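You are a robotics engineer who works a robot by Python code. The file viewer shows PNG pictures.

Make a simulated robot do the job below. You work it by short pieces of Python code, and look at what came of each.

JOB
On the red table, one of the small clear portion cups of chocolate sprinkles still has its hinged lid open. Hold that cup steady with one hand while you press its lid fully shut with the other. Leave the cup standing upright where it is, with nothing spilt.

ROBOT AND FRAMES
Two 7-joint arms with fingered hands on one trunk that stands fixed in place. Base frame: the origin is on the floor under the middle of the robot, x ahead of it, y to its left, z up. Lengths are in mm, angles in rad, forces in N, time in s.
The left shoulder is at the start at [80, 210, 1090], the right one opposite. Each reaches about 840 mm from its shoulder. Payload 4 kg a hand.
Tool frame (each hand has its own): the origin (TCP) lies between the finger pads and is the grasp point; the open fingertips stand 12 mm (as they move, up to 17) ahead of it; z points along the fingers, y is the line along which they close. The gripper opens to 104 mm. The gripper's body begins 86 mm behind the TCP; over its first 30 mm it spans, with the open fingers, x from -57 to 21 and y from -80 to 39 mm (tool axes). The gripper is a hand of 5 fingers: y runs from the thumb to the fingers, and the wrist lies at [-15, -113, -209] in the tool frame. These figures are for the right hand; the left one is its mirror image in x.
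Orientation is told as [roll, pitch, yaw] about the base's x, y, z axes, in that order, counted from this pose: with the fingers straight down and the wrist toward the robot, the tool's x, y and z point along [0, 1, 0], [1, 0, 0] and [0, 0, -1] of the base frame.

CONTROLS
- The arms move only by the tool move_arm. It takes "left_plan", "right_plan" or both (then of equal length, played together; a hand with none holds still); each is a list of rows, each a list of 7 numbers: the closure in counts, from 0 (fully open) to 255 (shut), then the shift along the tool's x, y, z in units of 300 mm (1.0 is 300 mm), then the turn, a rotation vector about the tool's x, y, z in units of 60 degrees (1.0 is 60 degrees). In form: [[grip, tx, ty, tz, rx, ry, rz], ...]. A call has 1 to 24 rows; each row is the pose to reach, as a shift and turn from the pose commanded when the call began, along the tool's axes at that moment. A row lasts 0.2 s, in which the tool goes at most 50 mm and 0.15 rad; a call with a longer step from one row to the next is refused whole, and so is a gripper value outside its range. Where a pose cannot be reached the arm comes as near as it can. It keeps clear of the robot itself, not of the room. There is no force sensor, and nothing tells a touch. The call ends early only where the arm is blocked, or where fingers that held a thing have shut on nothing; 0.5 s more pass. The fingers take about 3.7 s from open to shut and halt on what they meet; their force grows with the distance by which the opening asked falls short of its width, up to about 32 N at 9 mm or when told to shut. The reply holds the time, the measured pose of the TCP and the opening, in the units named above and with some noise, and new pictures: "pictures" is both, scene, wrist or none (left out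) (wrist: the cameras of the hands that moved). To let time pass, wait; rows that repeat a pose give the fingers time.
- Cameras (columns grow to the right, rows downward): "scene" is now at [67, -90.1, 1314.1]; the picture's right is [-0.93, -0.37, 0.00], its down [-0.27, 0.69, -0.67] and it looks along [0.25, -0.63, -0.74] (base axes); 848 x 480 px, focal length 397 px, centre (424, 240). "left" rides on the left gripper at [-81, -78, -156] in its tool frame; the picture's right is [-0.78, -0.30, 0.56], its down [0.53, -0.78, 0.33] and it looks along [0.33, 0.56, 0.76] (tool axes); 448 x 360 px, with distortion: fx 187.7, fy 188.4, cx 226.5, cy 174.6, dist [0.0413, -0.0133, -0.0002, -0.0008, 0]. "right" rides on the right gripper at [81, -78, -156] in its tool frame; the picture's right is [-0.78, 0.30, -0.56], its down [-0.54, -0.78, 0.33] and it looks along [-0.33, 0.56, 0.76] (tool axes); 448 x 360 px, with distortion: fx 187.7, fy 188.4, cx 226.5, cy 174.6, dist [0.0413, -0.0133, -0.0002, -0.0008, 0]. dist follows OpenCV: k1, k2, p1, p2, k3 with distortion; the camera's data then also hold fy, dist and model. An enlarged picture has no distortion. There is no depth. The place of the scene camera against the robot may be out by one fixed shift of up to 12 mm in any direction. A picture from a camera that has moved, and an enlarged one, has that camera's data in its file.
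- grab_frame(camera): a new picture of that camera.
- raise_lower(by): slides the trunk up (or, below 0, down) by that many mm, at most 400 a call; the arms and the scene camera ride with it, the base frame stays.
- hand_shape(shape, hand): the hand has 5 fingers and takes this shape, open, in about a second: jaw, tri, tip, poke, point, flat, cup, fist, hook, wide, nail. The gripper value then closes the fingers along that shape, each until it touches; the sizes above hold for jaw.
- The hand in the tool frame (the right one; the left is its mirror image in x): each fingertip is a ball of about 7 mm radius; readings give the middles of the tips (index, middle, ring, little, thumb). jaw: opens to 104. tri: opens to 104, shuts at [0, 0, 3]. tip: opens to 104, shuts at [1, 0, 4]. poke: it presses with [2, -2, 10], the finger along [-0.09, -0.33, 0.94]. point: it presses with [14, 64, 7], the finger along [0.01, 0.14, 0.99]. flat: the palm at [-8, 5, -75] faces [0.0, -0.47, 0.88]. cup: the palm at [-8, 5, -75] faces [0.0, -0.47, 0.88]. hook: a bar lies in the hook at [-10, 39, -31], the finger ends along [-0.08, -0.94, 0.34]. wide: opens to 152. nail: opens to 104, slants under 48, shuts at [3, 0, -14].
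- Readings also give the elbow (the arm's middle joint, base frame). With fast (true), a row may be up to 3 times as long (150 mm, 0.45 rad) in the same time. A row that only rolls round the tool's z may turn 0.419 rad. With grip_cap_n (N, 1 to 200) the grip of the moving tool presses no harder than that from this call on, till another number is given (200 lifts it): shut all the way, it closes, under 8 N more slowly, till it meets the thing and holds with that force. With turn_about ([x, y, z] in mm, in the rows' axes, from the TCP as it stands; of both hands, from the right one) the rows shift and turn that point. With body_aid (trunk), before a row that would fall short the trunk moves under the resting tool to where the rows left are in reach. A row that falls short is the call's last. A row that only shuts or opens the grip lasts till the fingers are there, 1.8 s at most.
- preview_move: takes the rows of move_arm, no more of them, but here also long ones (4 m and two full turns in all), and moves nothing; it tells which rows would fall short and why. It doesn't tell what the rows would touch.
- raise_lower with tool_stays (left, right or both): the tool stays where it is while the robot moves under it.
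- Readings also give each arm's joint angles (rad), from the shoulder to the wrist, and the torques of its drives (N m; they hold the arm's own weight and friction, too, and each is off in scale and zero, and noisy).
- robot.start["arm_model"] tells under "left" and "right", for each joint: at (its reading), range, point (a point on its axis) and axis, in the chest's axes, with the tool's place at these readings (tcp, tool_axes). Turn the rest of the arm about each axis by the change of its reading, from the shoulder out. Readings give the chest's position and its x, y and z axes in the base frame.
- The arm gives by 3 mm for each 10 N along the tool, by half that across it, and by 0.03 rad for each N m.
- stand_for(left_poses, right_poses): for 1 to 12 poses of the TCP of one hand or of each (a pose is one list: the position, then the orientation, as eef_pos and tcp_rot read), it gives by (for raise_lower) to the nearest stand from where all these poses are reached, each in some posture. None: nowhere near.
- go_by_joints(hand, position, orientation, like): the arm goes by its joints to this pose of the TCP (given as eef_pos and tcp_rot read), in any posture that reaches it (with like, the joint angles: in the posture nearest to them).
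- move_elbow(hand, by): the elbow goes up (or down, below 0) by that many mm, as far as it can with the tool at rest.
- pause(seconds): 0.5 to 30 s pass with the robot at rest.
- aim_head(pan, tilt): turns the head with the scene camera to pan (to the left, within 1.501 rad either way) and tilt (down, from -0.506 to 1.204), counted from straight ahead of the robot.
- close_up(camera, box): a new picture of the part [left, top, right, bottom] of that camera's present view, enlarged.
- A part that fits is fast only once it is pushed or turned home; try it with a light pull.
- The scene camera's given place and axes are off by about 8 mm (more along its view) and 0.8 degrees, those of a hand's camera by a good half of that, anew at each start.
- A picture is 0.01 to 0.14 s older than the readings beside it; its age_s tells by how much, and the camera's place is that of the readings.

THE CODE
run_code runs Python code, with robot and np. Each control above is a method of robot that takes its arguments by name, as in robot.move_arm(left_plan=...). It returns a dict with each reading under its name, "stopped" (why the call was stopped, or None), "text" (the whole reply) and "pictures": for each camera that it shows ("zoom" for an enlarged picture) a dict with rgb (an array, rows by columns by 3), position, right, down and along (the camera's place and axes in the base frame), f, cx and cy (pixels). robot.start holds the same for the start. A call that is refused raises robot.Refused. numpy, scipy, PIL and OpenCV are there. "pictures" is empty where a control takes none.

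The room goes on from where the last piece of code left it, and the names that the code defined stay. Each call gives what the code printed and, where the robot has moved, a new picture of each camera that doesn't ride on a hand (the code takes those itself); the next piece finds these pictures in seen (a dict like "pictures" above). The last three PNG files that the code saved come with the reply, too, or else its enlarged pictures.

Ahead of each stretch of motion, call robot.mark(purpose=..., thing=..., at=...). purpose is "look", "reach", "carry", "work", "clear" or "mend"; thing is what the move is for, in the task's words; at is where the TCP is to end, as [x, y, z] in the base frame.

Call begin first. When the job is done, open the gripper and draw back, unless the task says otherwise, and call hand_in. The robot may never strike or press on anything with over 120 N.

Request:
begin()

```text
The code runs in /workdir/runs/start0.
time: 0.0
left_eef_pos: [465.6, -6.6, 978.3]
left_tcp_rot: [0.002, 0.001, -0.001]
left_gripper_width: 103.7
left_shape: jaw
left_fingertips: [[-6.5, 58.5, 3.0], [11.0, 58.2, 3.5], [27.6, 60.1, -0.4], [42.7, 57.1, -19.4], [0.1, -58.6, 2.0]]
left_joint angles: [-0.915, 1.011, 0.347, 1.768, -0.744, -2.012, 0.059]
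left_joint torques: [0.35, 11.19, -2.54, 2.19, -0.06, 0.9, 0.0]
left_elbow: [223.8, 11.0, 917.2]
right_eef_pos: [328.4, -436.0, 948.8]
right_tcp_rot: [0.001, 0.002, -0.001]
right_gripper_width: 104.0
right_shape: jaw
right_fingertips: [[6.5, 57.7, 3.1], [-10.9, 59.9, 4.0], [-28.2, 59.2, -0.4], [-42.7, 56.4, -19.5], [-0.1, -58.8, 1.8]]
right_joint angles: [1.524, 0.899, -0.531, 2.032, 1.154, -2.012, -0.122]
right_joint torques: [-1.28, 6.14, 2.64, 0.33, 0.11, 1.23, 0.01]
right_elbow: [76.7, -433.6, 889.0]
trunk travel left (down, up): [-465.0, 375.0]
chest position: [1.9, -2.0, 1090.9]
chest axes: [[1.0, 0.0002, -0.0018], [-0.0002, 1.0, 0.0018], [0.0018, -0.0018, 1.0]]
head pan, tilt: [-1.196, 0.829]
at 0 s; pictures: scene
```

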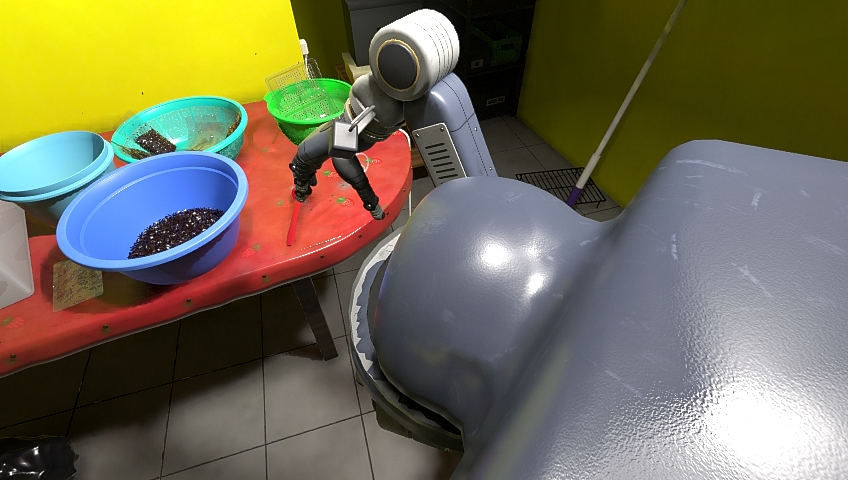

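```python
print(robot.start.keys())
robot.mark(purpose="look", thing="portion cups on the red table", at=[465.6,-6.6,978.3])
r=robot.aim_head(pan=0.0, tilt=0.85)
print(r['text'])
print({k:v for k,v in r['pictures']['scene'].items() if k!='rgb'})
print(robot.start['arm_model'])
```

```text
dict_keys(['stopped', 'text', 'time', 'left_eef_pos', 'left_tcp_rot', 'left_gripper_width', 'left_shape', 'left_fingertips', 'left_joint angles', 'left_joint torques', 'left_elbow', 'right_eef_pos', 'right_tcp_rot', 'right_gripper_width', 'right_shape', 'right_fingertips', 'right_joint angles', 'right_joint torques', 'right_elbow', 'trunk travel left (down, up)', 'chest position', 'chest axes', 'head pan, tilt', 'pictures', 'arm_model'])
time: 1.8
left_eef_pos: [465.5, -6.4, 978.1]
left_tcp_rot: [0.002, 0.001, -0.001]
left_gripper_width: 103.7
left_shape: jaw
left_fingertips: [[-6.5, 58.5, 3.0], [11.0, 58.2, 3.5], [27.6, 60.1, -0.4], [42.7, 57.1, -19.4], [0.1, -58.6, 2.0]]
left_joint angles: [-0.915, 1.011, 0.347, 1.768, -0.744, -2.014, 0.059]
left_joint torques: [0.53, 11.69, -2.16, 2.22, -0.06, 0.86, -0.02]
left_elbow: [223.8, 11.0, 917.2]
right_eef_pos: [328.1, -436.4, 948.9]
right_tcp_rot: [0.001, 0.002, -0.001]
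right_gripper_width: 104.0
right_shape: jaw
right_fingertips: [[6.5, 57.7, 3.1], [-10.9, 59.9, 4.0], [-28.2, 59.2, -0.4], [-42.7, 56.4, -19.5], [-0.1, -58.8, 1.8]]
right_joint angles: [1.525, 0.901, -0.531, 2.03, 1.154, -2.012, -0.124]
right_joint torques: [-1.79, 6.13, 2.25, 0.34, 0.13, 1.21, 0.0]
right_elbow: [80.0, -435.9, 890.1]
trunk travel left (down, up): [-465.0, 375.0]
chest position: [1.9, -2.0, 1090.9]
chest axes: [[1.0, 0.0, -0.0018], [0.0, 1.0, 0.0017], [0.0018, -0.0017, 1.0]]
head pan, tilt: [0.002, 0.848]
{'position': array([ 125.5,   -2.2, 1312.3]), 'right': array([ 0.0011, -1.    , -0.0017]), 'down': array([-7.516e-01,  3.000e-04, -6.596e-01]), 'along': array([ 0.6596,  0.002 , -0.7516]), 'f': 396.7, 'cx': 424.0, 'cy': 240.0, 'age_s': 0.108}
{'left': {'at': [-0.91403, 1.01037, 0.34802, 1.76749, -0.74368, -2.01236, 0.05934], 'range': [[-1.8675, 1.8675], [-1.15192, 2.16421], [-2.56563, 2.56563], [0.03491, 2.56563], [-2.86234, 2.86234], [-2.00713, 2.00713], [-3.00197, 3.00197]], 'point': [[77.9, 212.0, 69.9], [78.0, 211.9, -0.1], [124.7, 151.4, -47.8], [222.0, 14.1, -174.9], [253.9, 23.1, -82.6], [348.0, 12.6, 98.1], [390.3, 12.5, 42.3]], 'axis': [[-0.0018, 0.0018, 1.0], [-0.792, -0.6105, -0.0004], [-0.5181, 0.6718, 0.5294], [-0.6344, -0.717, 0.289], [-0.4614, 0.0513, -0.8857], [-0.0471, -0.9983, -0.0333], [-0.6038, 0.0019, 0.7971]], 'slides': [False, False, False, False, False, False, False], 'tcp': [462.0, -2.9, -110.8], 'tool_axes': [[-0.0002, 1.0, -0.0025], [1.0, 0.0002, 0.0025], [0.0025, -0.0025, -1.0]]}, 'right': {'at': [1.52437, 0.89972, -0.53075, 2.03226, 1.15296, -2.01219, -0.1227], 'range': [[-1.8675, 1.8675], [-1.15192, 2.16421], [-2.56563, 2.56563], [0.03491, 2.56563], [-2.86234, 2.86234], [-2.00713, 2.00713], [-3.00197, 3.00197]], 'point': [[77.9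, -208.0, 70.6], [78.0, -208.1, 0.6], [81.4, -278.6, -55.2], [78.7, -432.9, -199.1], [117.2, -424.7, -109.3], [210.5, -446.9, 70.8], [252.8, -447.1, 15.0]], 'axis': [[0.0018, -0.0018, -1.0], [-0.9989, -0.0464, -0.0017], [0.0375, -0.7834, -0.6204], [-0.8476, -0.3538, 0.3956], [0.4573, -0.1087, 0.8826], [-0.0977, -0.9926, -0.0717], [0.6038, -0.0019, -0.7971]], 'slides': [False, False, False, False, False, False, False], 'tcp': [324.5, -432.4, -138.2], 'tool_axes': [[0.0001, 1.0, -0.0023], [1.0, -0.0001, 0.0025], [0.0025, -0.0023, -1.0]]}}
at 2 s; pictures: scene
```

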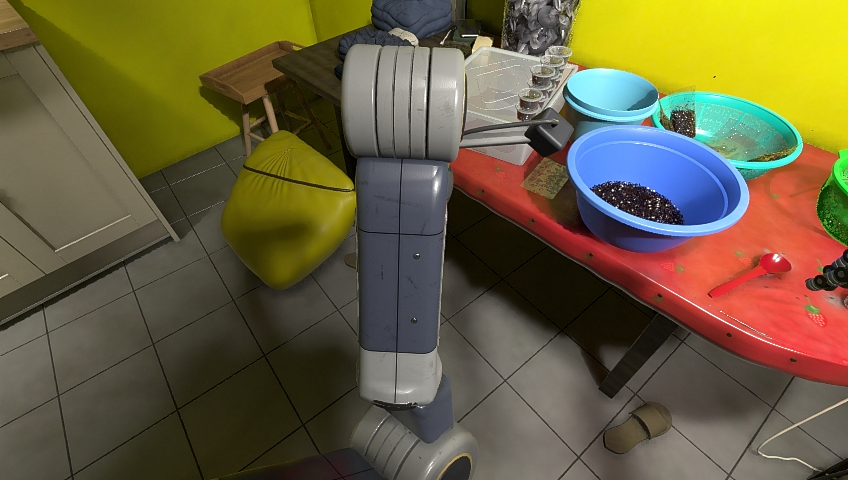

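```python
from PIL import Image
import cv2
def save(p,name,scale=1):
    im=Image.fromarray(p['rgb'])
    if scale!=1: im=im.resize((int(im.width*scale),int(im.height*scale)),Image.LANCZOS)
    im.save(name)
def meta(p): return {k:(np.round(v,4).tolist() if isinstance(v,np.ndarray) else v) for k,v in p.items() if k!='rgb'}
r=robot.close_up(camera='scene', box=[450,20,630,170])
z0=r['pictures']['zoom']; print(meta(z0)); save(z0,'z0.png')
r=robot.grab_frame(camera='left'); l0=r['pictures']['left']; print(meta(l0)); save(l0,'l0.png',2)
r=robot.grab_frame(camera='right'); r0=r['pictures']['right']; print(meta(r0)); save(r0,'r0.png',2)
s0=seen['scene']
```

```text
{'position': [125.5, -2.2, 1312.3], 'right': [0.0011, -1.0, -0.0017], 'down': [-0.7516, 0.0003, -0.6596], 'along': [0.6596, 0.002, -0.7516], 'f': 1269.3, 'cx': 52.8, 'cy': 704.0, 'age_s': 0.108}
{'position': [387.8, -87.8, 1133.4], 'right': [-0.2964, -0.7755, -0.5576], 'down': [-0.7786, 0.5342, -0.3291], 'along': [0.5531, 0.3367, -0.7621], 'f': 187.7, 'cx': 226.5, 'cy': 174.6, 'fy': 188.4, 'dist': [0.0413, -0.0133, -0.0002, -0.0008, 0.0], 'model': 'radial', 'age_s': 0.077}
{'position': [251.7, -354.0, 1107.1], 'right': [0.2984, -0.7773, 0.5538], 'down': [-0.7776, -0.5346, -0.3312], 'along': [0.5534, -0.3318, -0.764], 'f': 187.7, 'cx': 226.5, 'cy': 174.6, 'fy': 188.4, 'dist': [0.0413, -0.0133, -0.0002, -0.0008, 0.0], 'model': 'radial', 'age_s': 0.095}
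at 2 s; pictures: z0.png, l0.png, r0.png
```

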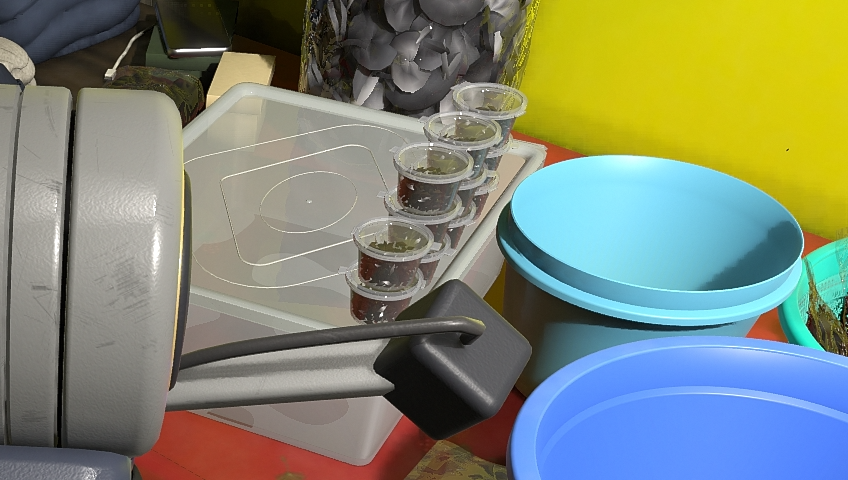

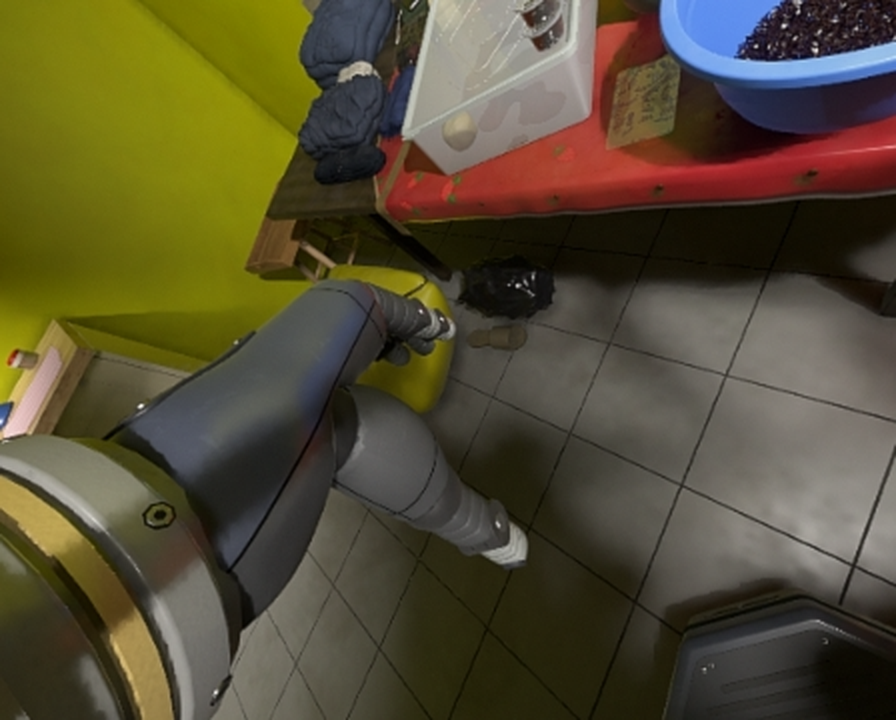

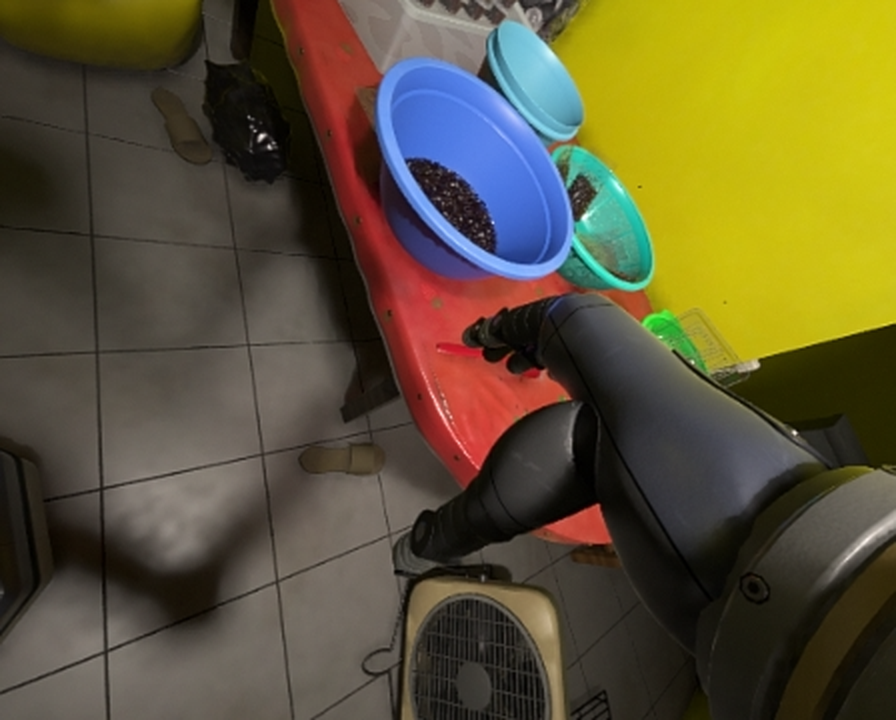

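```python
r=robot.aim_head(pan=-0.9, tilt=0.8)
s1=r['pictures']['scene']; print(meta(s1))
r=robot.close_up(camera='scene', box=[340,90,600,260])
z1=r['pictures']['zoom']; print(meta(z1)); save(z1,'z1.png')
```

```text
{'position': [92.3, -77.8, 1317.0], 'right': [-0.7831, -0.6219, 0.0003], 'down': [-0.4467, 0.562, -0.6961], 'along': [0.4328, -0.5453, -0.7179], 'f': 396.7, 'cx': 424.0, 'cy': 240.0, 'age_s': 0.082}
{'position': [92.3, -77.8, 1317.0], 'right': [-0.7831, -0.6219, 0.0003], 'down': [-0.4467, 0.562, -0.6961], 'along': [0.4328, -0.5453, -0.7179], 'f': 1120.0, 'cx': 294.1, 'cy': 423.5, 'age_s': 0.082}
at 3 s; pictures: scene, z1.png
```

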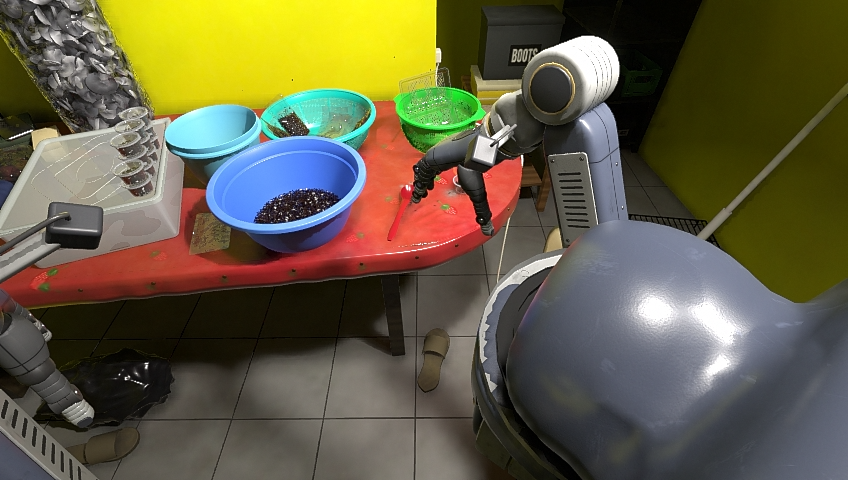

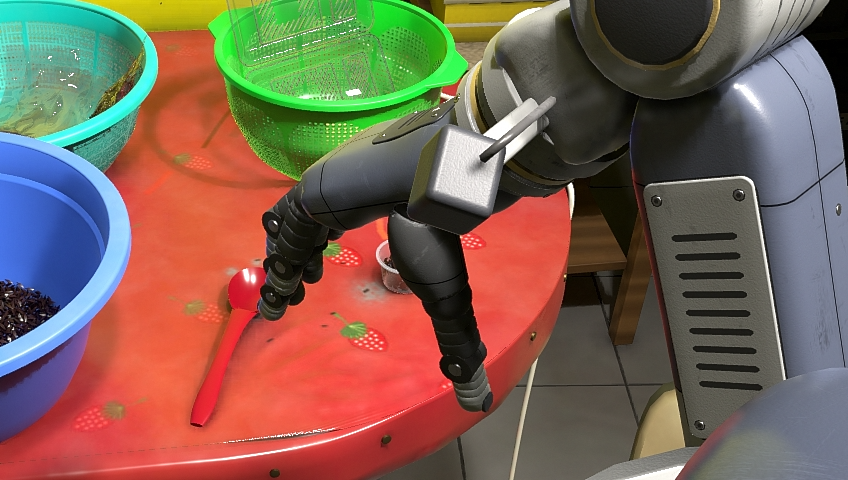

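```python
def ray(p,u,v):
    if 'dist' in p and p.get('dist') is not None:
        K=np.array([[p['f'],0,p['cx']],[0,p.get('fy',p['f']),p['cy']],[0,0,1]])
        x,y=cv2.undistortPoints(np.array([[[u,v]]],float),K,np.array(p['dist']))[0,0]
    else:
        x=(u-p['cx'])/p['f']; y=(v-p['cy'])/p.get('fy',p['f'])
    d=x*np.array(p['right'])+y*np.array(p['down'])+np.array(p['along'])
    return np.array(p['position'],float), d/np.linalg.norm(d)
def proj(p,P):
    P=np.atleast_2d(np.array(P,float))-np.array(p['position'])
    x=P@np.array(p['right']); y=P@np.array(p['down']); z=P@np.array(p['along'])
    x=x/z;y=y/z
    if p.get('dist') is not None:
        k1,k2,p1,p2,k3=p['dist']; r2=x*x+y*y; k=1+k1*r2+k2*r2*r2+k3*r2**3
        x,y=x*k+2*p1*x*y+p2*(r2+2*x*x), y*k+p1*(r2+2*y*y)+2*p2*x*y
    return np.stack([x*p['f']+p['cx'], y*p.get('fy',p['f'])+p['cy']],-1)
def tri(obs):
    A=np.zeros((3,3));b=np.zeros(3)
    rs=[ray(*o) for o in obs]
    for o,d in rs:
        M=np.eye(3)-np.outer(d,d);A+=M;b+=M@o
    P=np.linalg.solve(A,b)
    return P,[float(np.linalg.norm(np.cross(P-o,d))) for o,d in rs]
def onz(p,u,v,z):
    o,d=ray(p,u,v); return o+d*(z-o[2])/d[2]
st=robot.start['pictures']['scene']
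print('spoon end',tri([(z1,196,424),(s0,710,294),(r0,437/2,347/2),(st,289,245)]))
r=robot.close_up(camera='scene', box=[430,150,510,210])
z2=r['pictures']['zoom']; save(z2,'z2.png')
r=robot.close_up(camera='right', box=[190,130,330,290])
rz=r['pictures']['zoom']; save(rz,'rz.png');print(meta(rz))
Image.fromarray(st['rgb'][110:250,270:430]).resize((960,840),Image.LANCZOS).save('st.png')
```

```text
spoon end (array([ 512.75309072, -491.86784199,  722.79832466]), [7.30720896098775, 10.161473022565998, 7.154647240282, 9.874719904650288])
{'position': [251.8, -354.0, 1107.1], 'right': [0.2984, -0.7773, 0.5539], 'down': [-0.7775, -0.5346, -0.3312], 'along': [0.5535, -0.3319, -0.7639], 'f': 426.6, 'cx': 148.9, 'cy': 100.5, 'age_s': 0.103}
at 3 s; pictures: z2.png, rz.png, st.png
```

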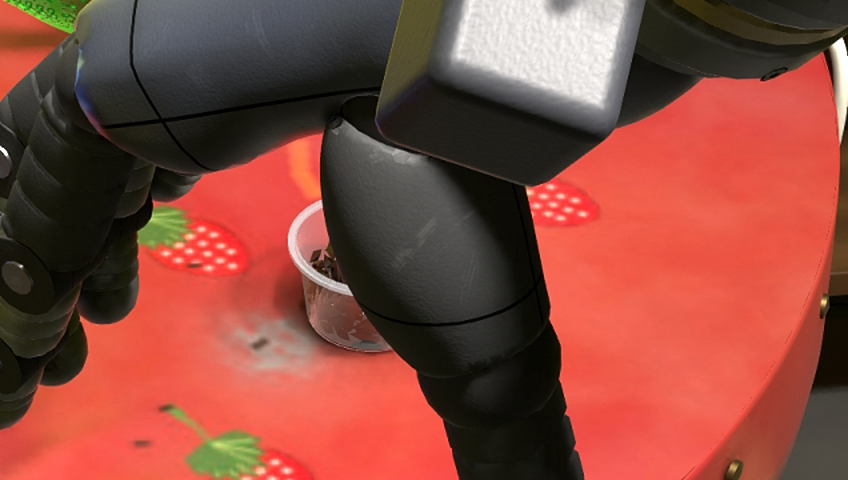

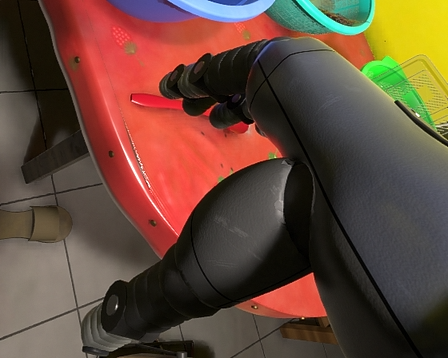

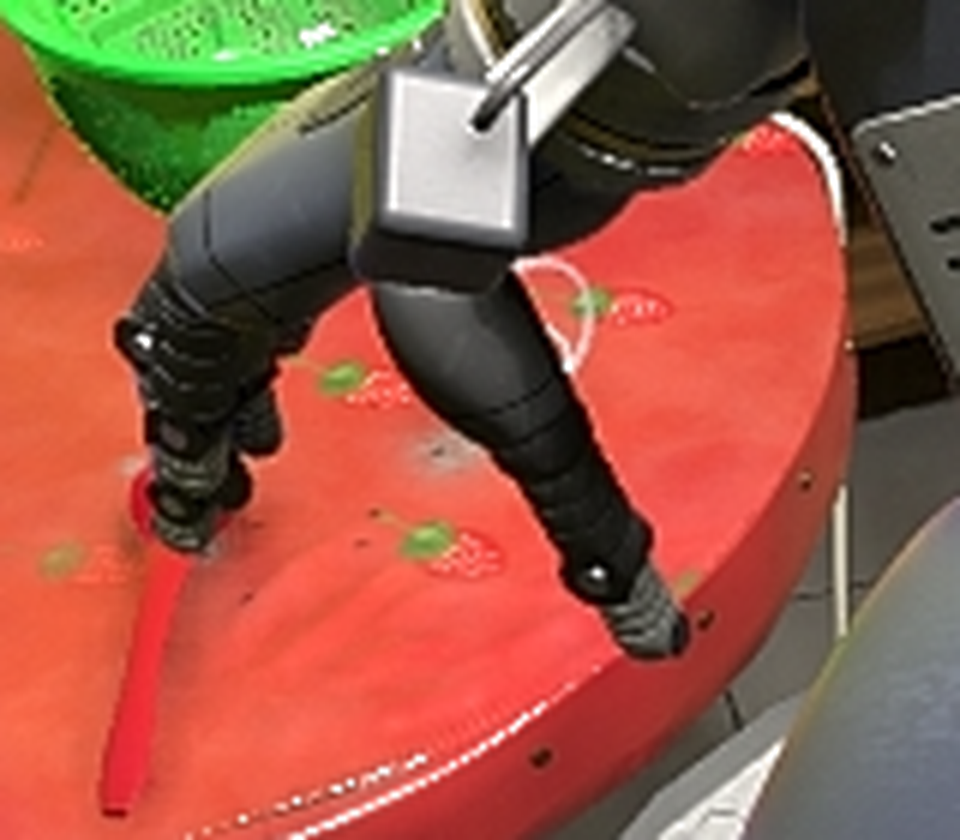

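```python
print(meta(z2)); print(meta(st))
print('spoon end',tri([(z1,196,424),(rz,131,99)]))
print('spoon end',tri([(s0,710,294),(rz,131,99)]))
print('spoon end',tri([(s0,710,294),(z1,196,424),(st,289,245)]))
print('strawberry',tri([(z1,92,417),(rz,122,36)]))
print('tack',tri([(z1,386,440),(rz,152,222)]))
print('tack',tri([(z1,274,474),(rz,110,153)]))
for z in (700,720,740,760):
    print(z,'cup base',onz(z2,355,325,z).round(), 'spoon bowl',onz(z1,248,290,z+10).round(),'spoon end',onz(z1,196,424,z).round())
for z in (740,):
    for nm,(u,v) in dict(e1=(300,432),e2=(440,385),e3=(520,315),e4=(565,230),e5=(100,455)).items(): print(nm,onz(z1,u,v,z).round())
```

```text
{'position': [92.3, -77.8, 1317.0], 'right': [-0.7831, -0.6219, 0.0003], 'down': [-0.4467, 0.562, -0.6961], 'along': [0.4328, -0.5453, -0.7179], 'f': 3173.4, 'cx': 56.0, 'cy': 720.0, 'age_s': 0.082}
{'position': [67.0, -90.1, 1314.1], 'right': [-0.9303, -0.3668, 0.001], 'down': [-0.2718, 0.6874, -0.6735], 'along': [0.2463, -0.6268, -0.7392], 'f': 396.7, 'cx': 424.0, 'cy': 240.0, 'age_s': 0.099}
spoon end (array([ 542.696777  , -515.12349394,  679.04915366]), [4.289252588884646, 4.289252588884665])
spoon end (array([ 507.9659508 , -494.33591636,  735.83107868]), [0.5482485261172713, 0.5482485261171138])
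spoon end (array([ 453.56534669, -429.6860338 ,  804.27507692]), [7.338420755180672, 2.8972471906690833, 4.472773846338316])
strawberry (array([ 607.03219023, -464.62097364,  689.7580603 ]), [6.330311779650299, 6.330311779650327])
tack (array([ 430.46163717, -621.27787964,  642.8437595 ]), [3.1424894397122505, 3.1424894397122087])
tack (array([ 473.44058081, -526.32959409,  656.84823889]), [4.6398342157367125, 4.639834215736608])
700 cup base [ 498. -736.  700.] spoon bowl [ 588. -639.  710.] spoon end [ 523. -499.  700.]
720 cup base [ 484. -715.  720.] spoon bowl [ 571. -620.  730.] spoon end [ 509. -486.  720.]
740 cup base [ 471. -694.  740.] spoon bowl [ 555. -602.  750.] spoon end [ 495. -472.  740.]
760 cup base [ 458. -672.  760.] spoon bowl [ 539. -583.  770.] spoon end [ 481. -458.  760.]
e1 [ 432. -512.  740.]
e2 [ 380. -615.  740.]
e3 [ 375. -721.  740.]
e4 [ 402. -843.  740.]
e5 [ 527. -408.  740.]
at 3 s; pictures: none, as the robot has not moved
```

```python
from scipy.spatial.transform import Rotation as Rot
R0=np.array([[0,1,0],[1,0,0],[0,0,-1]],float).T
def rpy2R(rpy): return Rot.from_euler('xyz',rpy).as_matrix()@R0
def R2rpy(R): return Rot.from_matrix(R@R0.T).as_euler('xyz')
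for pose in ([480,-700,800,0,0,-1.0],[480,-700,800,0,-0.6,-1.1],[400,-550,850,0,-0.6,-1.1],[400,-400,850,0,-0.6,-1.1]):
    try:
        r=robot.stand_for(left_poses=[pose]); print(pose,r['text'])
    except Exception as e: print(pose,'ERR',e)
def row(p0,Ra,p1,Rb,g=0):
    t=Ra.T@(np.array(p1,float)-np.array(p0,float))/300
    rv=Rot.from_matrix(Ra.T@Rb).as_rotvec()/(np.pi/3)
    return [g,*t.tolist(),*rv.tolist()]
pl=np.array([465.6,-6.6,978.3]);Rl=rpy2R([0,0,0])
r=robot.preview_move(left_plan=[row(pl,Rl,[480,-700,850],rpy2R([0,-0.3,-1.1]))]); print(r['text'])
```

```text
[480, -700, 800, 0, 0, -1.0] by: None
[480, -700, 800, 0, -0.6, -1.1] by: None
[400, -550, 850, 0, -0.6, -1.1] by: None
[400, -400, 850, 0, -0.6, -1.1] by: -100.0
left hand would fall short: row 1 (row 1: joint 4 at its end (1 is at the shoulder); short by 277.0 mm and 0.454 rad; no clear posture reaches the last pose from here; with body_aid the robot looks for a place from which the rows are in reach)
left fingertips at the last pose, as now bent (base frame): [[499.0, -752.0, 864.0], [515.0, -745.0, 864.0], [530.0, -737.0, 868.0], [539.0, -723.0, 885.0], [454.0, -649.0, 831.0]]
at 3 s; pictures: scene
```

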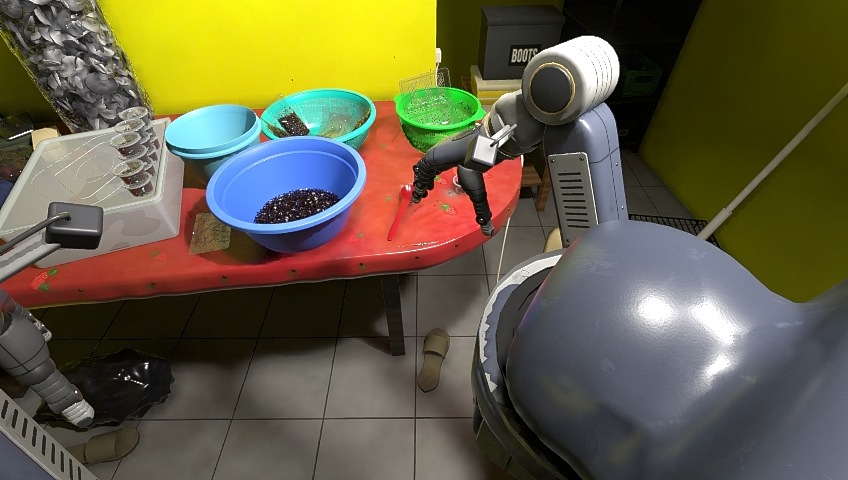

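```python
S=robot.start
for side in ('left','right'):
    R=rpy2R(S[side+'_tcp_rot']);p=np.array(S[side+'_eef_pos'])
    T=p+np.array(S[side+'_fingertips'])@R.T
    print(side,proj(s1,T).round(1).tolist(), proj(z1,T).round(1).tolist())
r=robot.close_up(camera='scene', box=[150,170,450,320]); z3=r['pictures']['zoom']; save(z3,'z3.png',1.5)
r=robot.close_up(camera='right', box=[130,30,300,190]); rz2=r['pictures']['zoom']; save(rz2,'rz2.png',2.5)
r=robot.close_up(camera='left', box=[280,0,448,135]); lz=r['pictures']['zoom']; save(lz,'lz.png',2.5)
```

```text
left [[45.8, 321.3], [25.8, 333.8], [1.7, 342.6], [-33.9, 345.4], [86.4, 398.6]] [[-773.6, 653.0], [-830.1, 688.3], [-898.2, 713.1], [-998.6, 721.1], [-659.1, 871.2]]
right [[416.3, 192.3], [422.5, 186.5], [429.9, 178.8], [437.5, 164.6], [485.9, 223.0]] [[272.2, 288.9], [289.8, 272.4], [310.8, 250.7], [332.1, 210.7], [468.8, 375.5]]
at 3 s; pictures: z3.png, rz2.png, lz.png
```

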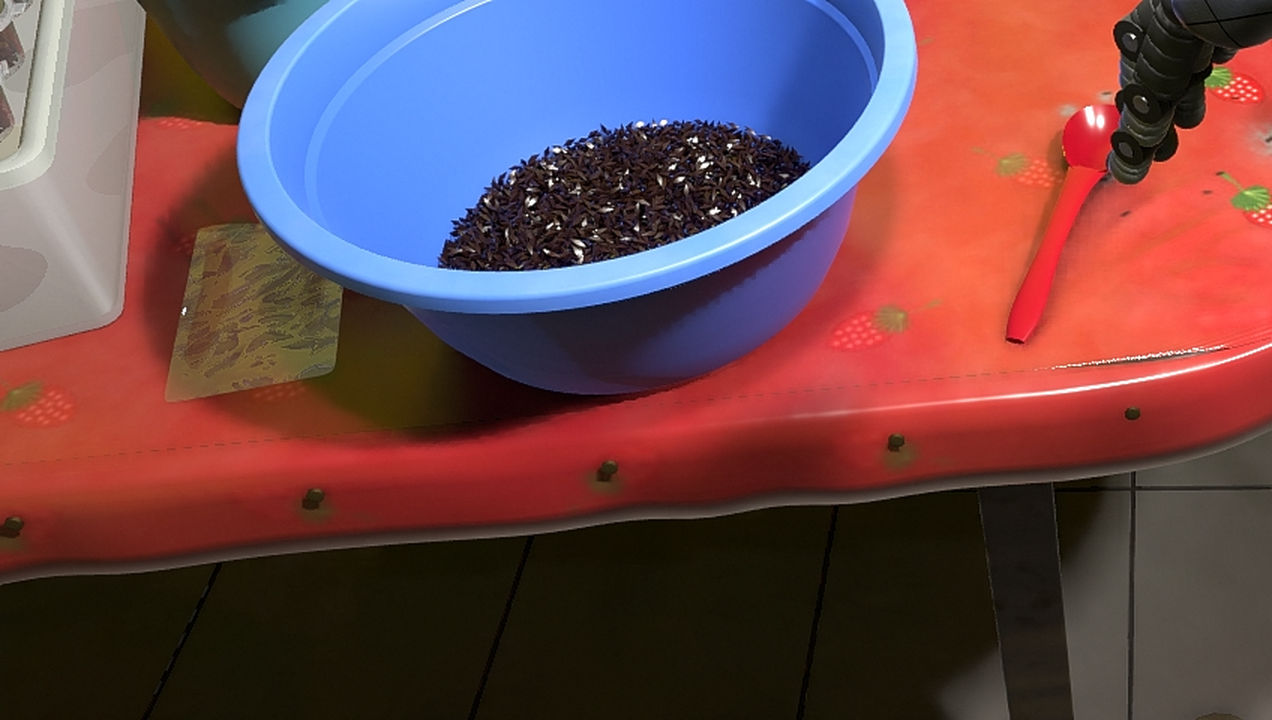

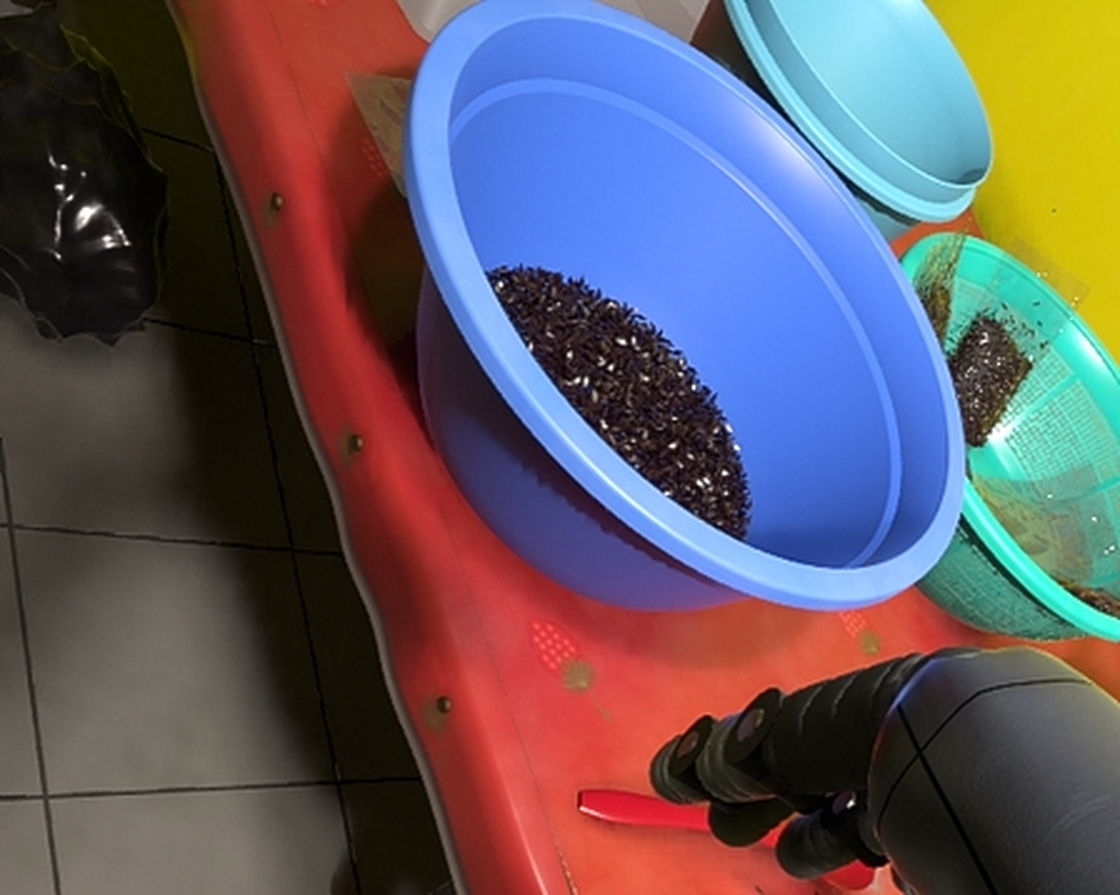

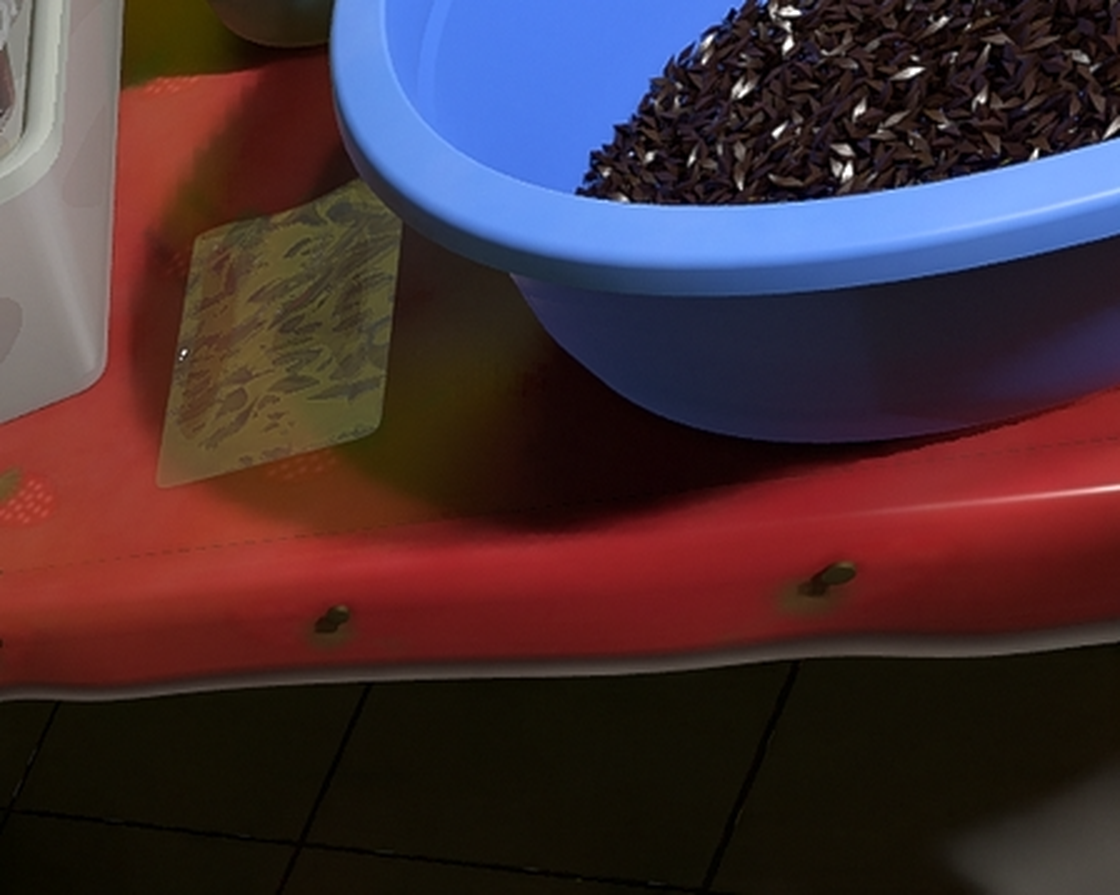

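```python
F={'corner':[(lz,158/2.5,487/2.5),(rz2,346/2.5,74/2.5),(z3,165/1.5,402/1.5)],
'tack1':[(lz,338/2.5,614/2.5),(rz2,277/2.5,201/2.5),(z3,316/1.5,495/1.5)],
'tack2':[(lz,838/2.5,573/2.5),(rz2,356/2.5,443/2.5),(z3,609/1.5,467/1.5)]}
for k,o in F.items():
    P,res=tri(o[:2]); print(k,P.round(1),np.round(res,1),'scene proj',proj(z3,P).round(1),'obs',np.round(o[2][1:],1)); print('   all',tri(o))
for z in (720,730,740,750,760):
    print(z,'cup base',onz(z2,355,325-45,z).round())
```

```text
corner [ 821.8 -219.6  718.1] [3.5 3.5] scene proj [[116.1 241.3]] obs [110. 268.]
   all (array([ 825.99957864, -215.28653809,  708.76141777]), [4.865213776524112, 9.509041630595439, 12.739296202000187])
tack1 [ 728.9 -234.6  701.4] [3.1 3.1] scene proj [[214.2 304.1]] obs [210.7 330. ]
   all (array([ 732.41380975, -231.08878705,  691.45043028]), [4.629678185241808, 8.727184000892128, 11.677020579060914])
tack2 [ 632.1 -330.6  700.1] [2.4 2.4] scene proj [[408.7 289.5]] obs [406.  311.3]
   all (array([ 633.81804139, -328.53243686,  691.94623689]), [4.28502648347838, 7.129331964013502, 10.0929607988369])
720 cup base [ 497. -733.  720.]
730 cup base [ 490. -722.  730.]
740 cup base [ 483. -711.  740.]
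750 cup base [ 476. -700.  750.]
760 cup base [ 470. -689.  760.]
at 3 s; pictures: none, as the robot has not moved
```

```python
AM=S['arm_model']
def fk(side,q,chest_z=1090.9,full=False):
    m=AM[side]; T=np.eye(4); pts=[]
    for i in range(7):
        a=np.array(m['axis'][i]);a/=np.linalg.norm(a);p=np.array(m['point'][i])
        pts.append((T@np.r_[p,1])[:3])
        Ri=Rot.from_rotvec(a*(q[i]-m['at'][i])).as_matrix()
        Ti=np.eye(4);Ti[:3,:3]=Ri;Ti[:3,3]=p-Ri@p
        T=T@Ti
    C=np.array(S['chest axes']).T; c=np.array([1.9,-2.0,chest_z])
    p=C@(T@np.r_[m['tcp'],1])[:3]+c; R=C@T[:3,:3]@np.array(m['tool_axes']).T
    if full: return p,R,[C@x+c for x in pts]
    return p,R
print(fk('left',S['left_joint angles'],full=True))
cup0=np.array([495,-735,720.])
for nm,p in dict(st=st,s1=s1).items():
    print(nm,proj(p,[cup0,cup0+[0,0,32]]).round(1))
# table outline (top edge) with a rough correction of the scene camera
for (u,v) in [(0,463),(500,420),(900,382),(1200,347)]: print('edge',onz(z3,u/1.5+4,v/1.5-22,720).round())
for (u,v) in [(300,432),(400,400),(480,345),(530,280),(555,220)]: print('edge',onz(z1,u+2,v-20,720).round())
print('spoon',onz(z3,1016/1.5+3,342/1.5-22,722).round(),onz(z3,1092/1.5+3,135/1.5-22,730).round())
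for (u,v) in [(600,394),(750,352),(820,285),(850,220)]: print('bowl foot',onz(z3,u/1.5+4,v/1.5-22,722).round())
```

```text
(array([463.55355962,  -5.05907548, 979.79845278]), array([[ 9.62106601e-04,  1.00000116e+00,  2.51092943e-03],
       [ 1.00000410e+00, -9.69940603e-04, -6.61013970e-04],
       [-6.58451192e-04,  2.51170436e-03, -1.00000612e+00]]), [array([  79.88342,  209.88976, 1161.04138]), array([  79.85746523,  209.91580521, 1091.04102   ]), array([ 126.44348091,  149.44190507, 1043.19614286]), array([223.47110921,  12.24700146, 915.77374227]), array([ 255.41510266,   21.07080579, 1008.07583343]), array([ 349.56858115,   10.18898038, 1188.72603439]), array([ 391.86926865,   10.14247325, 1132.92623663])])
st [[356.2 173.3]
 [354.5 162.4]]
s1 [[462.5 184.8]
 [463.4 174.1]]
edge [ 840. -147.  720.]
edge [ 679. -310.  720.]
edge [ 546. -448.  720.]
edge [ 446. -559.  720.]
edge [ 455. -544.  720.]
edge [ 416. -620.  720.]
edge [ 402. -713.  720.]
edge [ 414. -814.  720.]
edge [ 441. -906.  720.]
spoon [ 519. -502.  722.] [ 590. -646.  730.]
bowl foot [ 653. -350.  722.]
bowl foot [ 618. -415.  722.]
bowl foot [ 626. -471.  722.]
bowl foot [ 651. -516.  722.]
at 3 s; pictures: none, as the robot has not moved
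```

```python
A=onz(z2,565,203,720);B=onz(z2,260,345,720);C0=onz(z2,356,314,720)
print(A,B,C0)
off=np.mean([np.array([635/6+270,308/6+110])-proj(st,A)[0],np.array([437/6+270,452/6+110])-proj(st,B)[0]],0);print(off)
def circ(c,r,u=(1,0,0),v=(0,1,0),n=72):
    t=np.linspace(0,2*np.pi,n);return np.array(c)+r*(np.outer(np.cos(t),u)+np.outer(np.sin(t),v))
def lidring(c,r,az,ang,e=2):
    h=np.array([np.cos(az),np.sin(az),0]);t=np.array([-h[1],h[0],0]);d=-h*np.cos(ang)+np.array([0,0,1])*np.sin(ang)
    return circ(np.array(c)+h*(r+e)+d*(r+e),r,d,t)
def draw(im,pts,col,th=1):
    cv2.polylines(im,[np.round(np.array(pts)*16).astype(np.int32)],False,col,th,cv2.LINE_AA,4)
im=z2['rgb'].copy();draw(im,proj(z2,circ(C0,16)),(0,255,0));draw(im,proj(z2,circ(C0+[0,0,27],23)),(0,255,255));Image.fromarray(im).save('a.png')
tiles=[]
for az,ang in [(None,None),(-110,80),(-130,70),(-150,80),(-170,80),(170,90)]:
    im=cv2.resize(st['rgb'][140:190,335:385],None,fx=8,fy=8,interpolation=cv2.INTER_CUBIC)
    f=lambda P:(proj(st,P)+off-[335,140])*8
    if az is not None:
        draw(im,f(circ(C0+[0,0,27],22)),(0,255,255));draw(im,f(lidring(C0+[0,0,27],22,np.radians(az),np.radians(ang))),(0,255,0))
    tiles.append(im)
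Image.fromarray(np.vstack([np.hstack(tiles[:3]),np.hstack(tiles[3:])])).save('b.png')
r=robot.close_up(camera='scene', box=[95,145,175,205]); z4=r['pictures']['zoom']; save(z4,'z4.png',1.5)
```

```text
[ 467.58852523 -805.33582962  720.        ] [ 501.09828254 -689.89084208  720.        ] [ 487.1764612  -719.59264109  720.        ]
[-2.68184407  1.6430344 ]
at 3 s; pictures: a.png, b.png, z4.png
```

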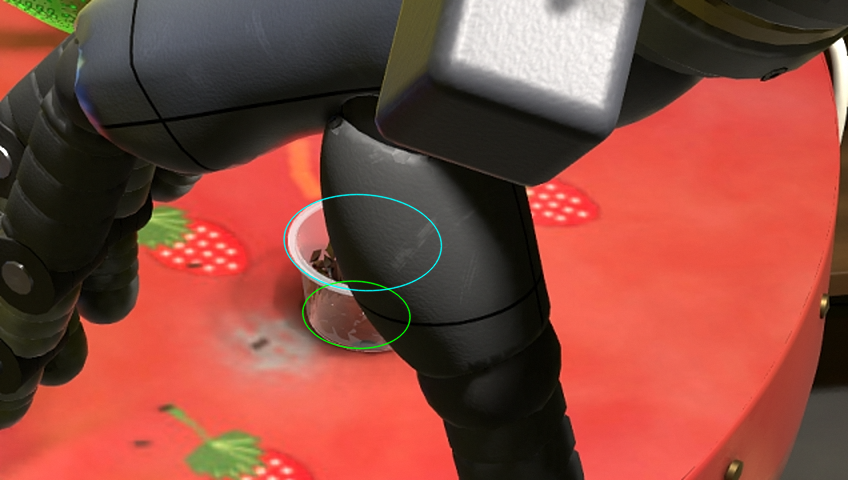

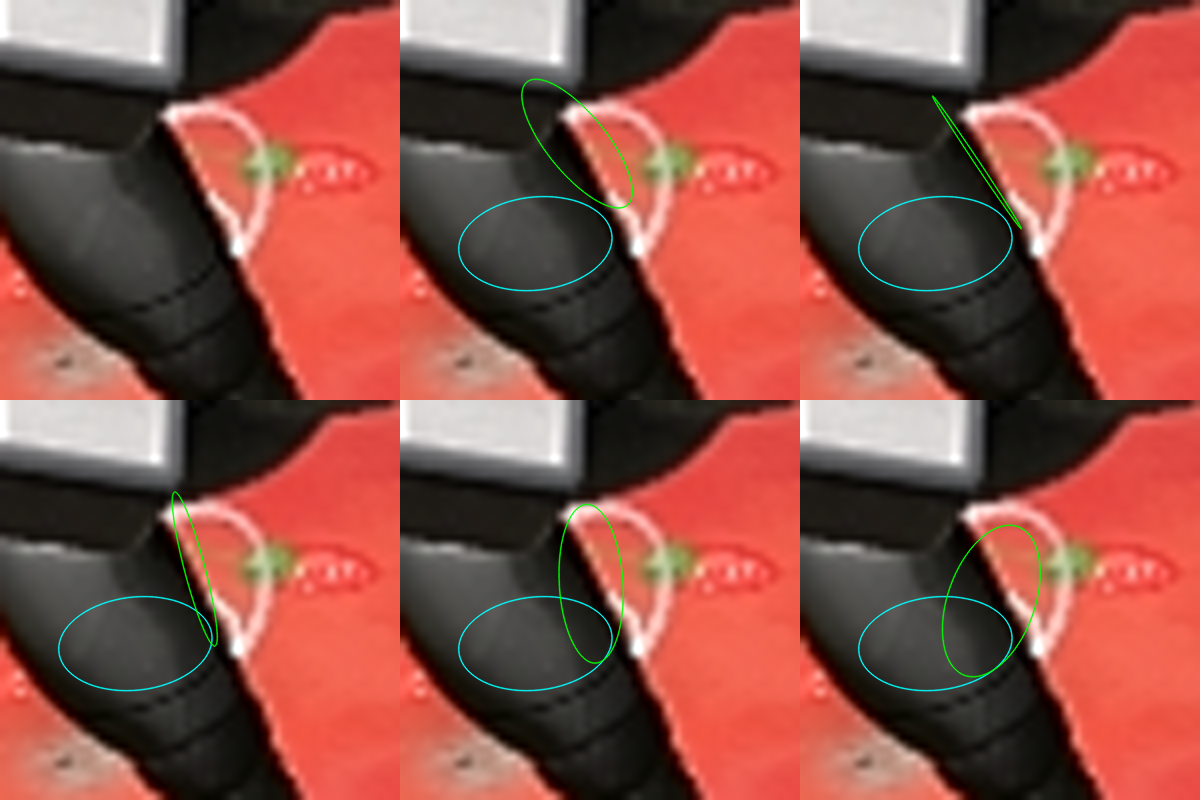

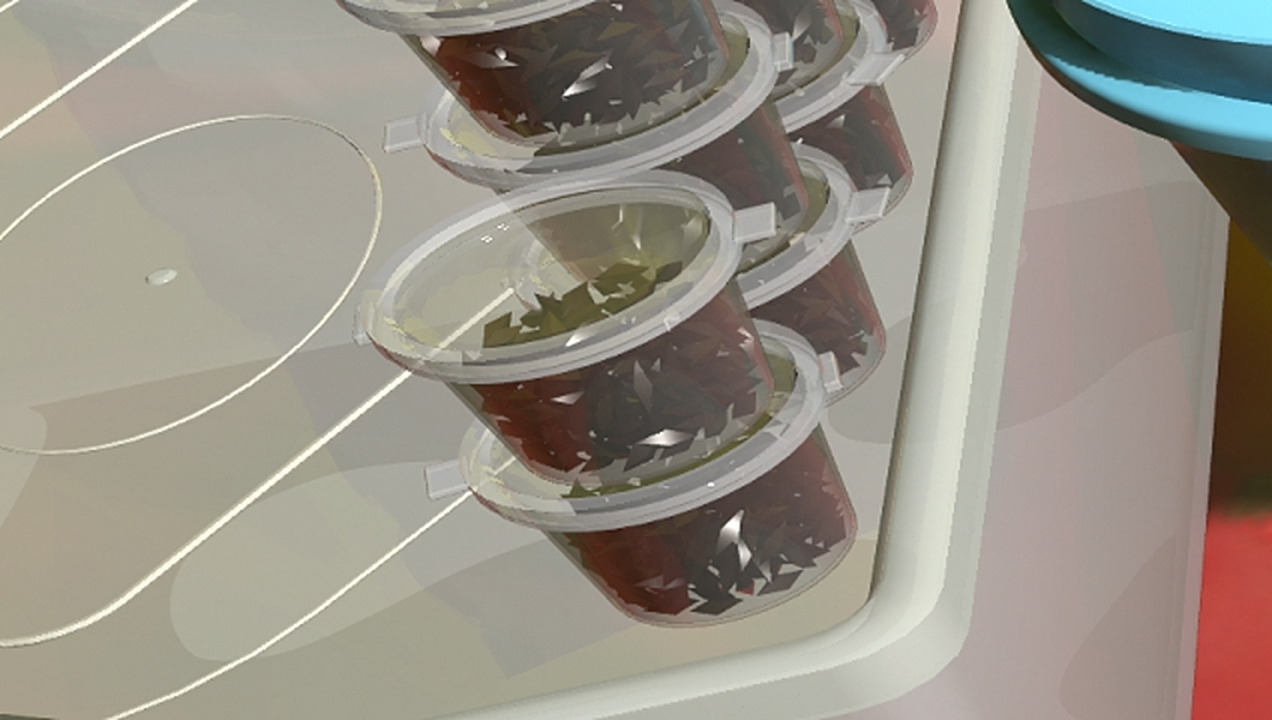

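```python
robot.mark(purpose="look", thing="the open portion cup and its lid", at=[328.4,-436.0,948.8])
r=robot.aim_head(pan=-1.5, tilt=0.6)
s2=r['pictures']['scene']; print(meta(s2))
def zoom_at(cam,p,P,w):
    u,v=proj(p,P)[0]; H,W=p['rgb'].shape[:2]; h=w*H/W
    l=min(max(u-w/2,0),W-w); t=min(max(v-h/2,0),H-h)
    return robot.close_up(camera=cam,box=[int(round(l)),int(round(t)),int(round(l+w)),int(round(t+h))])['pictures']['zoom']
z5=zoom_at('scene',s2,C0+[0,0,35],110); save(z5,'z5.png',1.5); print(meta(z5))
```

```text
{'position': [40.1, -109.0, 1337.3], 'right': [-0.9974, -0.0716, 0.0016], 'down': [-0.0419, 0.5645, -0.8244], 'along': [0.0581, -0.8223, -0.566], 'f': 396.7, 'cx': 424.0, 'cy': 240.0, 'age_s': 0.089}
{'position': [40.1, -109.0, 1337.3], 'right': [-0.9974, -0.0716, 0.0016], 'down': [-0.0419, 0.5645, -0.8244], 'along': [0.0581, -0.8223, -0.566], 'f': 3058.0, 'cx': 1857.9, 'cy': -176.3, 'age_s': 0.089}
at 5 s; pictures: scene, z5.png
```

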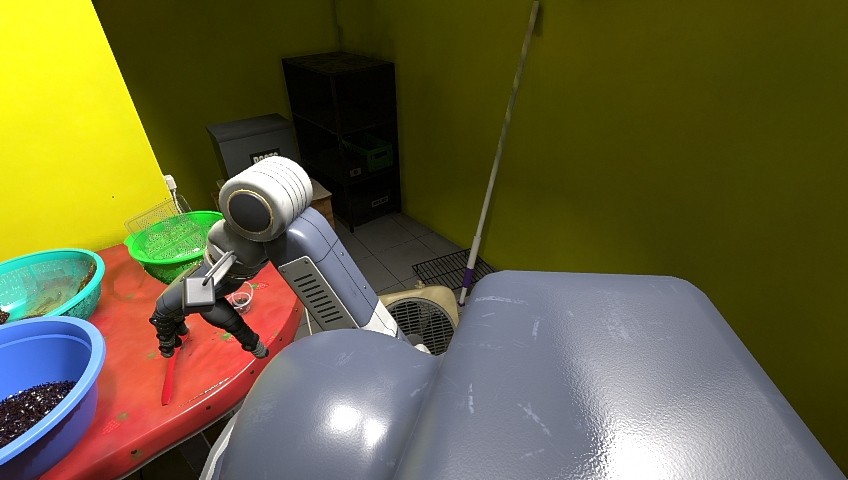

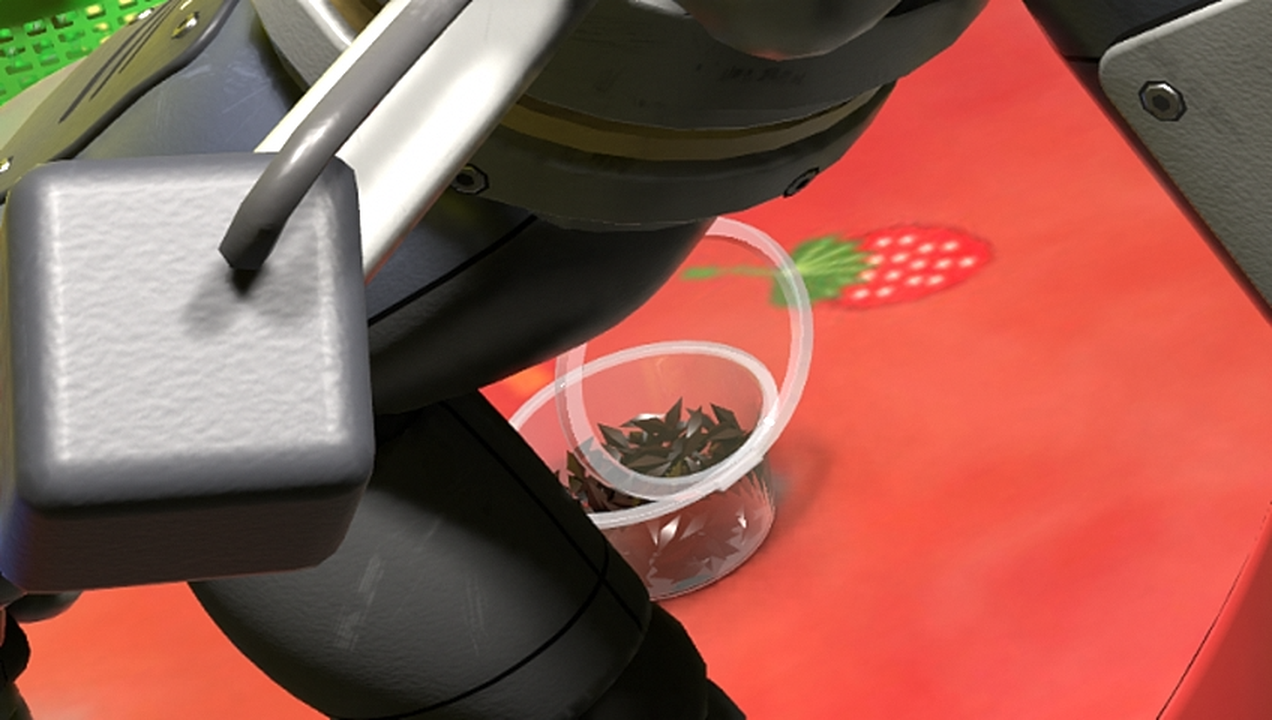

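```python
from scipy.optimize import least_squares
from scipy.spatial import cKDTree
def cdist(p,curve,pts):
    c=proj(p,curve); pts=np.array(pts,float)
    a=c[:-1][None];b=c[1:][None];q=pts[:,None]
    t=np.clip(((q-a)*(b-a)).sum(-1)/((b-a)**2).sum(-1),0,1)
    return np.linalg.norm(q-(a+t[...,None]*(b-a)),axis=-1).min(1)
rim=np.array([(512,418),(545,388),(600,358),(650,344),(690,340),(735,348),(765,367),(779,400),(765,440),(700,489),(650,507),(605,516)])/1.5
rim[-3:]+=np.array([[2,4],[1,5],[0,5]])/1.5
lid=np.array([(718,217),(760,230),(795,268),(813,325),(805,380),(778,430),(740,468),(660,499),(610,487),(575,450),(557,395),(558,358)])/1.5
base=np.array([(775,505),(768,535),(745,563),(705,587),(660,599)])/1.5
def res(x):
    c=np.array([x[0],x[1],720+x[2]])
    h=np.array([np.cos(x[4]),np.sin(x[4]),0]);t=np.array([-h[1],h[0],0]);d=-h*np.cos(x[5])+np.array([0,0,1])*np.sin(x[5])
    L=circ(c+h*(x[3]+0.5)+d*(x[3]+0.5),x[7],d,t)
    return np.r_[cdist(z5,circ(c,x[3]),rim),cdist(z5,L,lid),cdist(z5,circ([x[0],x[1],720],x[6]),base)]
f=least_squares(res,[480,-725,30,26,np.radians(160),np.radians(80),20,26]);x=f.x
print(x.round(2),np.degrees(x[4:6]),np.abs(f.fun).max())
im=cv2.resize(z5['rgb'],None,fx=1.5,fy=1.5);c=np.array([x[0],x[1],720+x[2]])
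draw(im,proj(z5,circ(c,x[3]))*1.5,(0,255,255));draw(im,proj(z5,lidring(c,x[3],x[4],x[5],0.5))*1.5,(0,255,0));draw(im,proj(z5,circ([x[0],x[1],720],x[6]))*1.5,(0,0,255));Image.fromarray(im).save('a.png')
hp=onz(z5,742/1.5,470/1.5,c[2]);print(hp,np.degrees(np.arctan2(*(hp-c)[1::-1])))
```

```text
[ 482.88 -709.74   27.29   24.62    2.78    1.37   17.38   26.24] [159.29456857  78.5242817 ] 3.5589835139681854
[ 458.95450884 -700.09270407  747.2911239 ] 158.04396728714963
at 5 s; pictures: a.png
```

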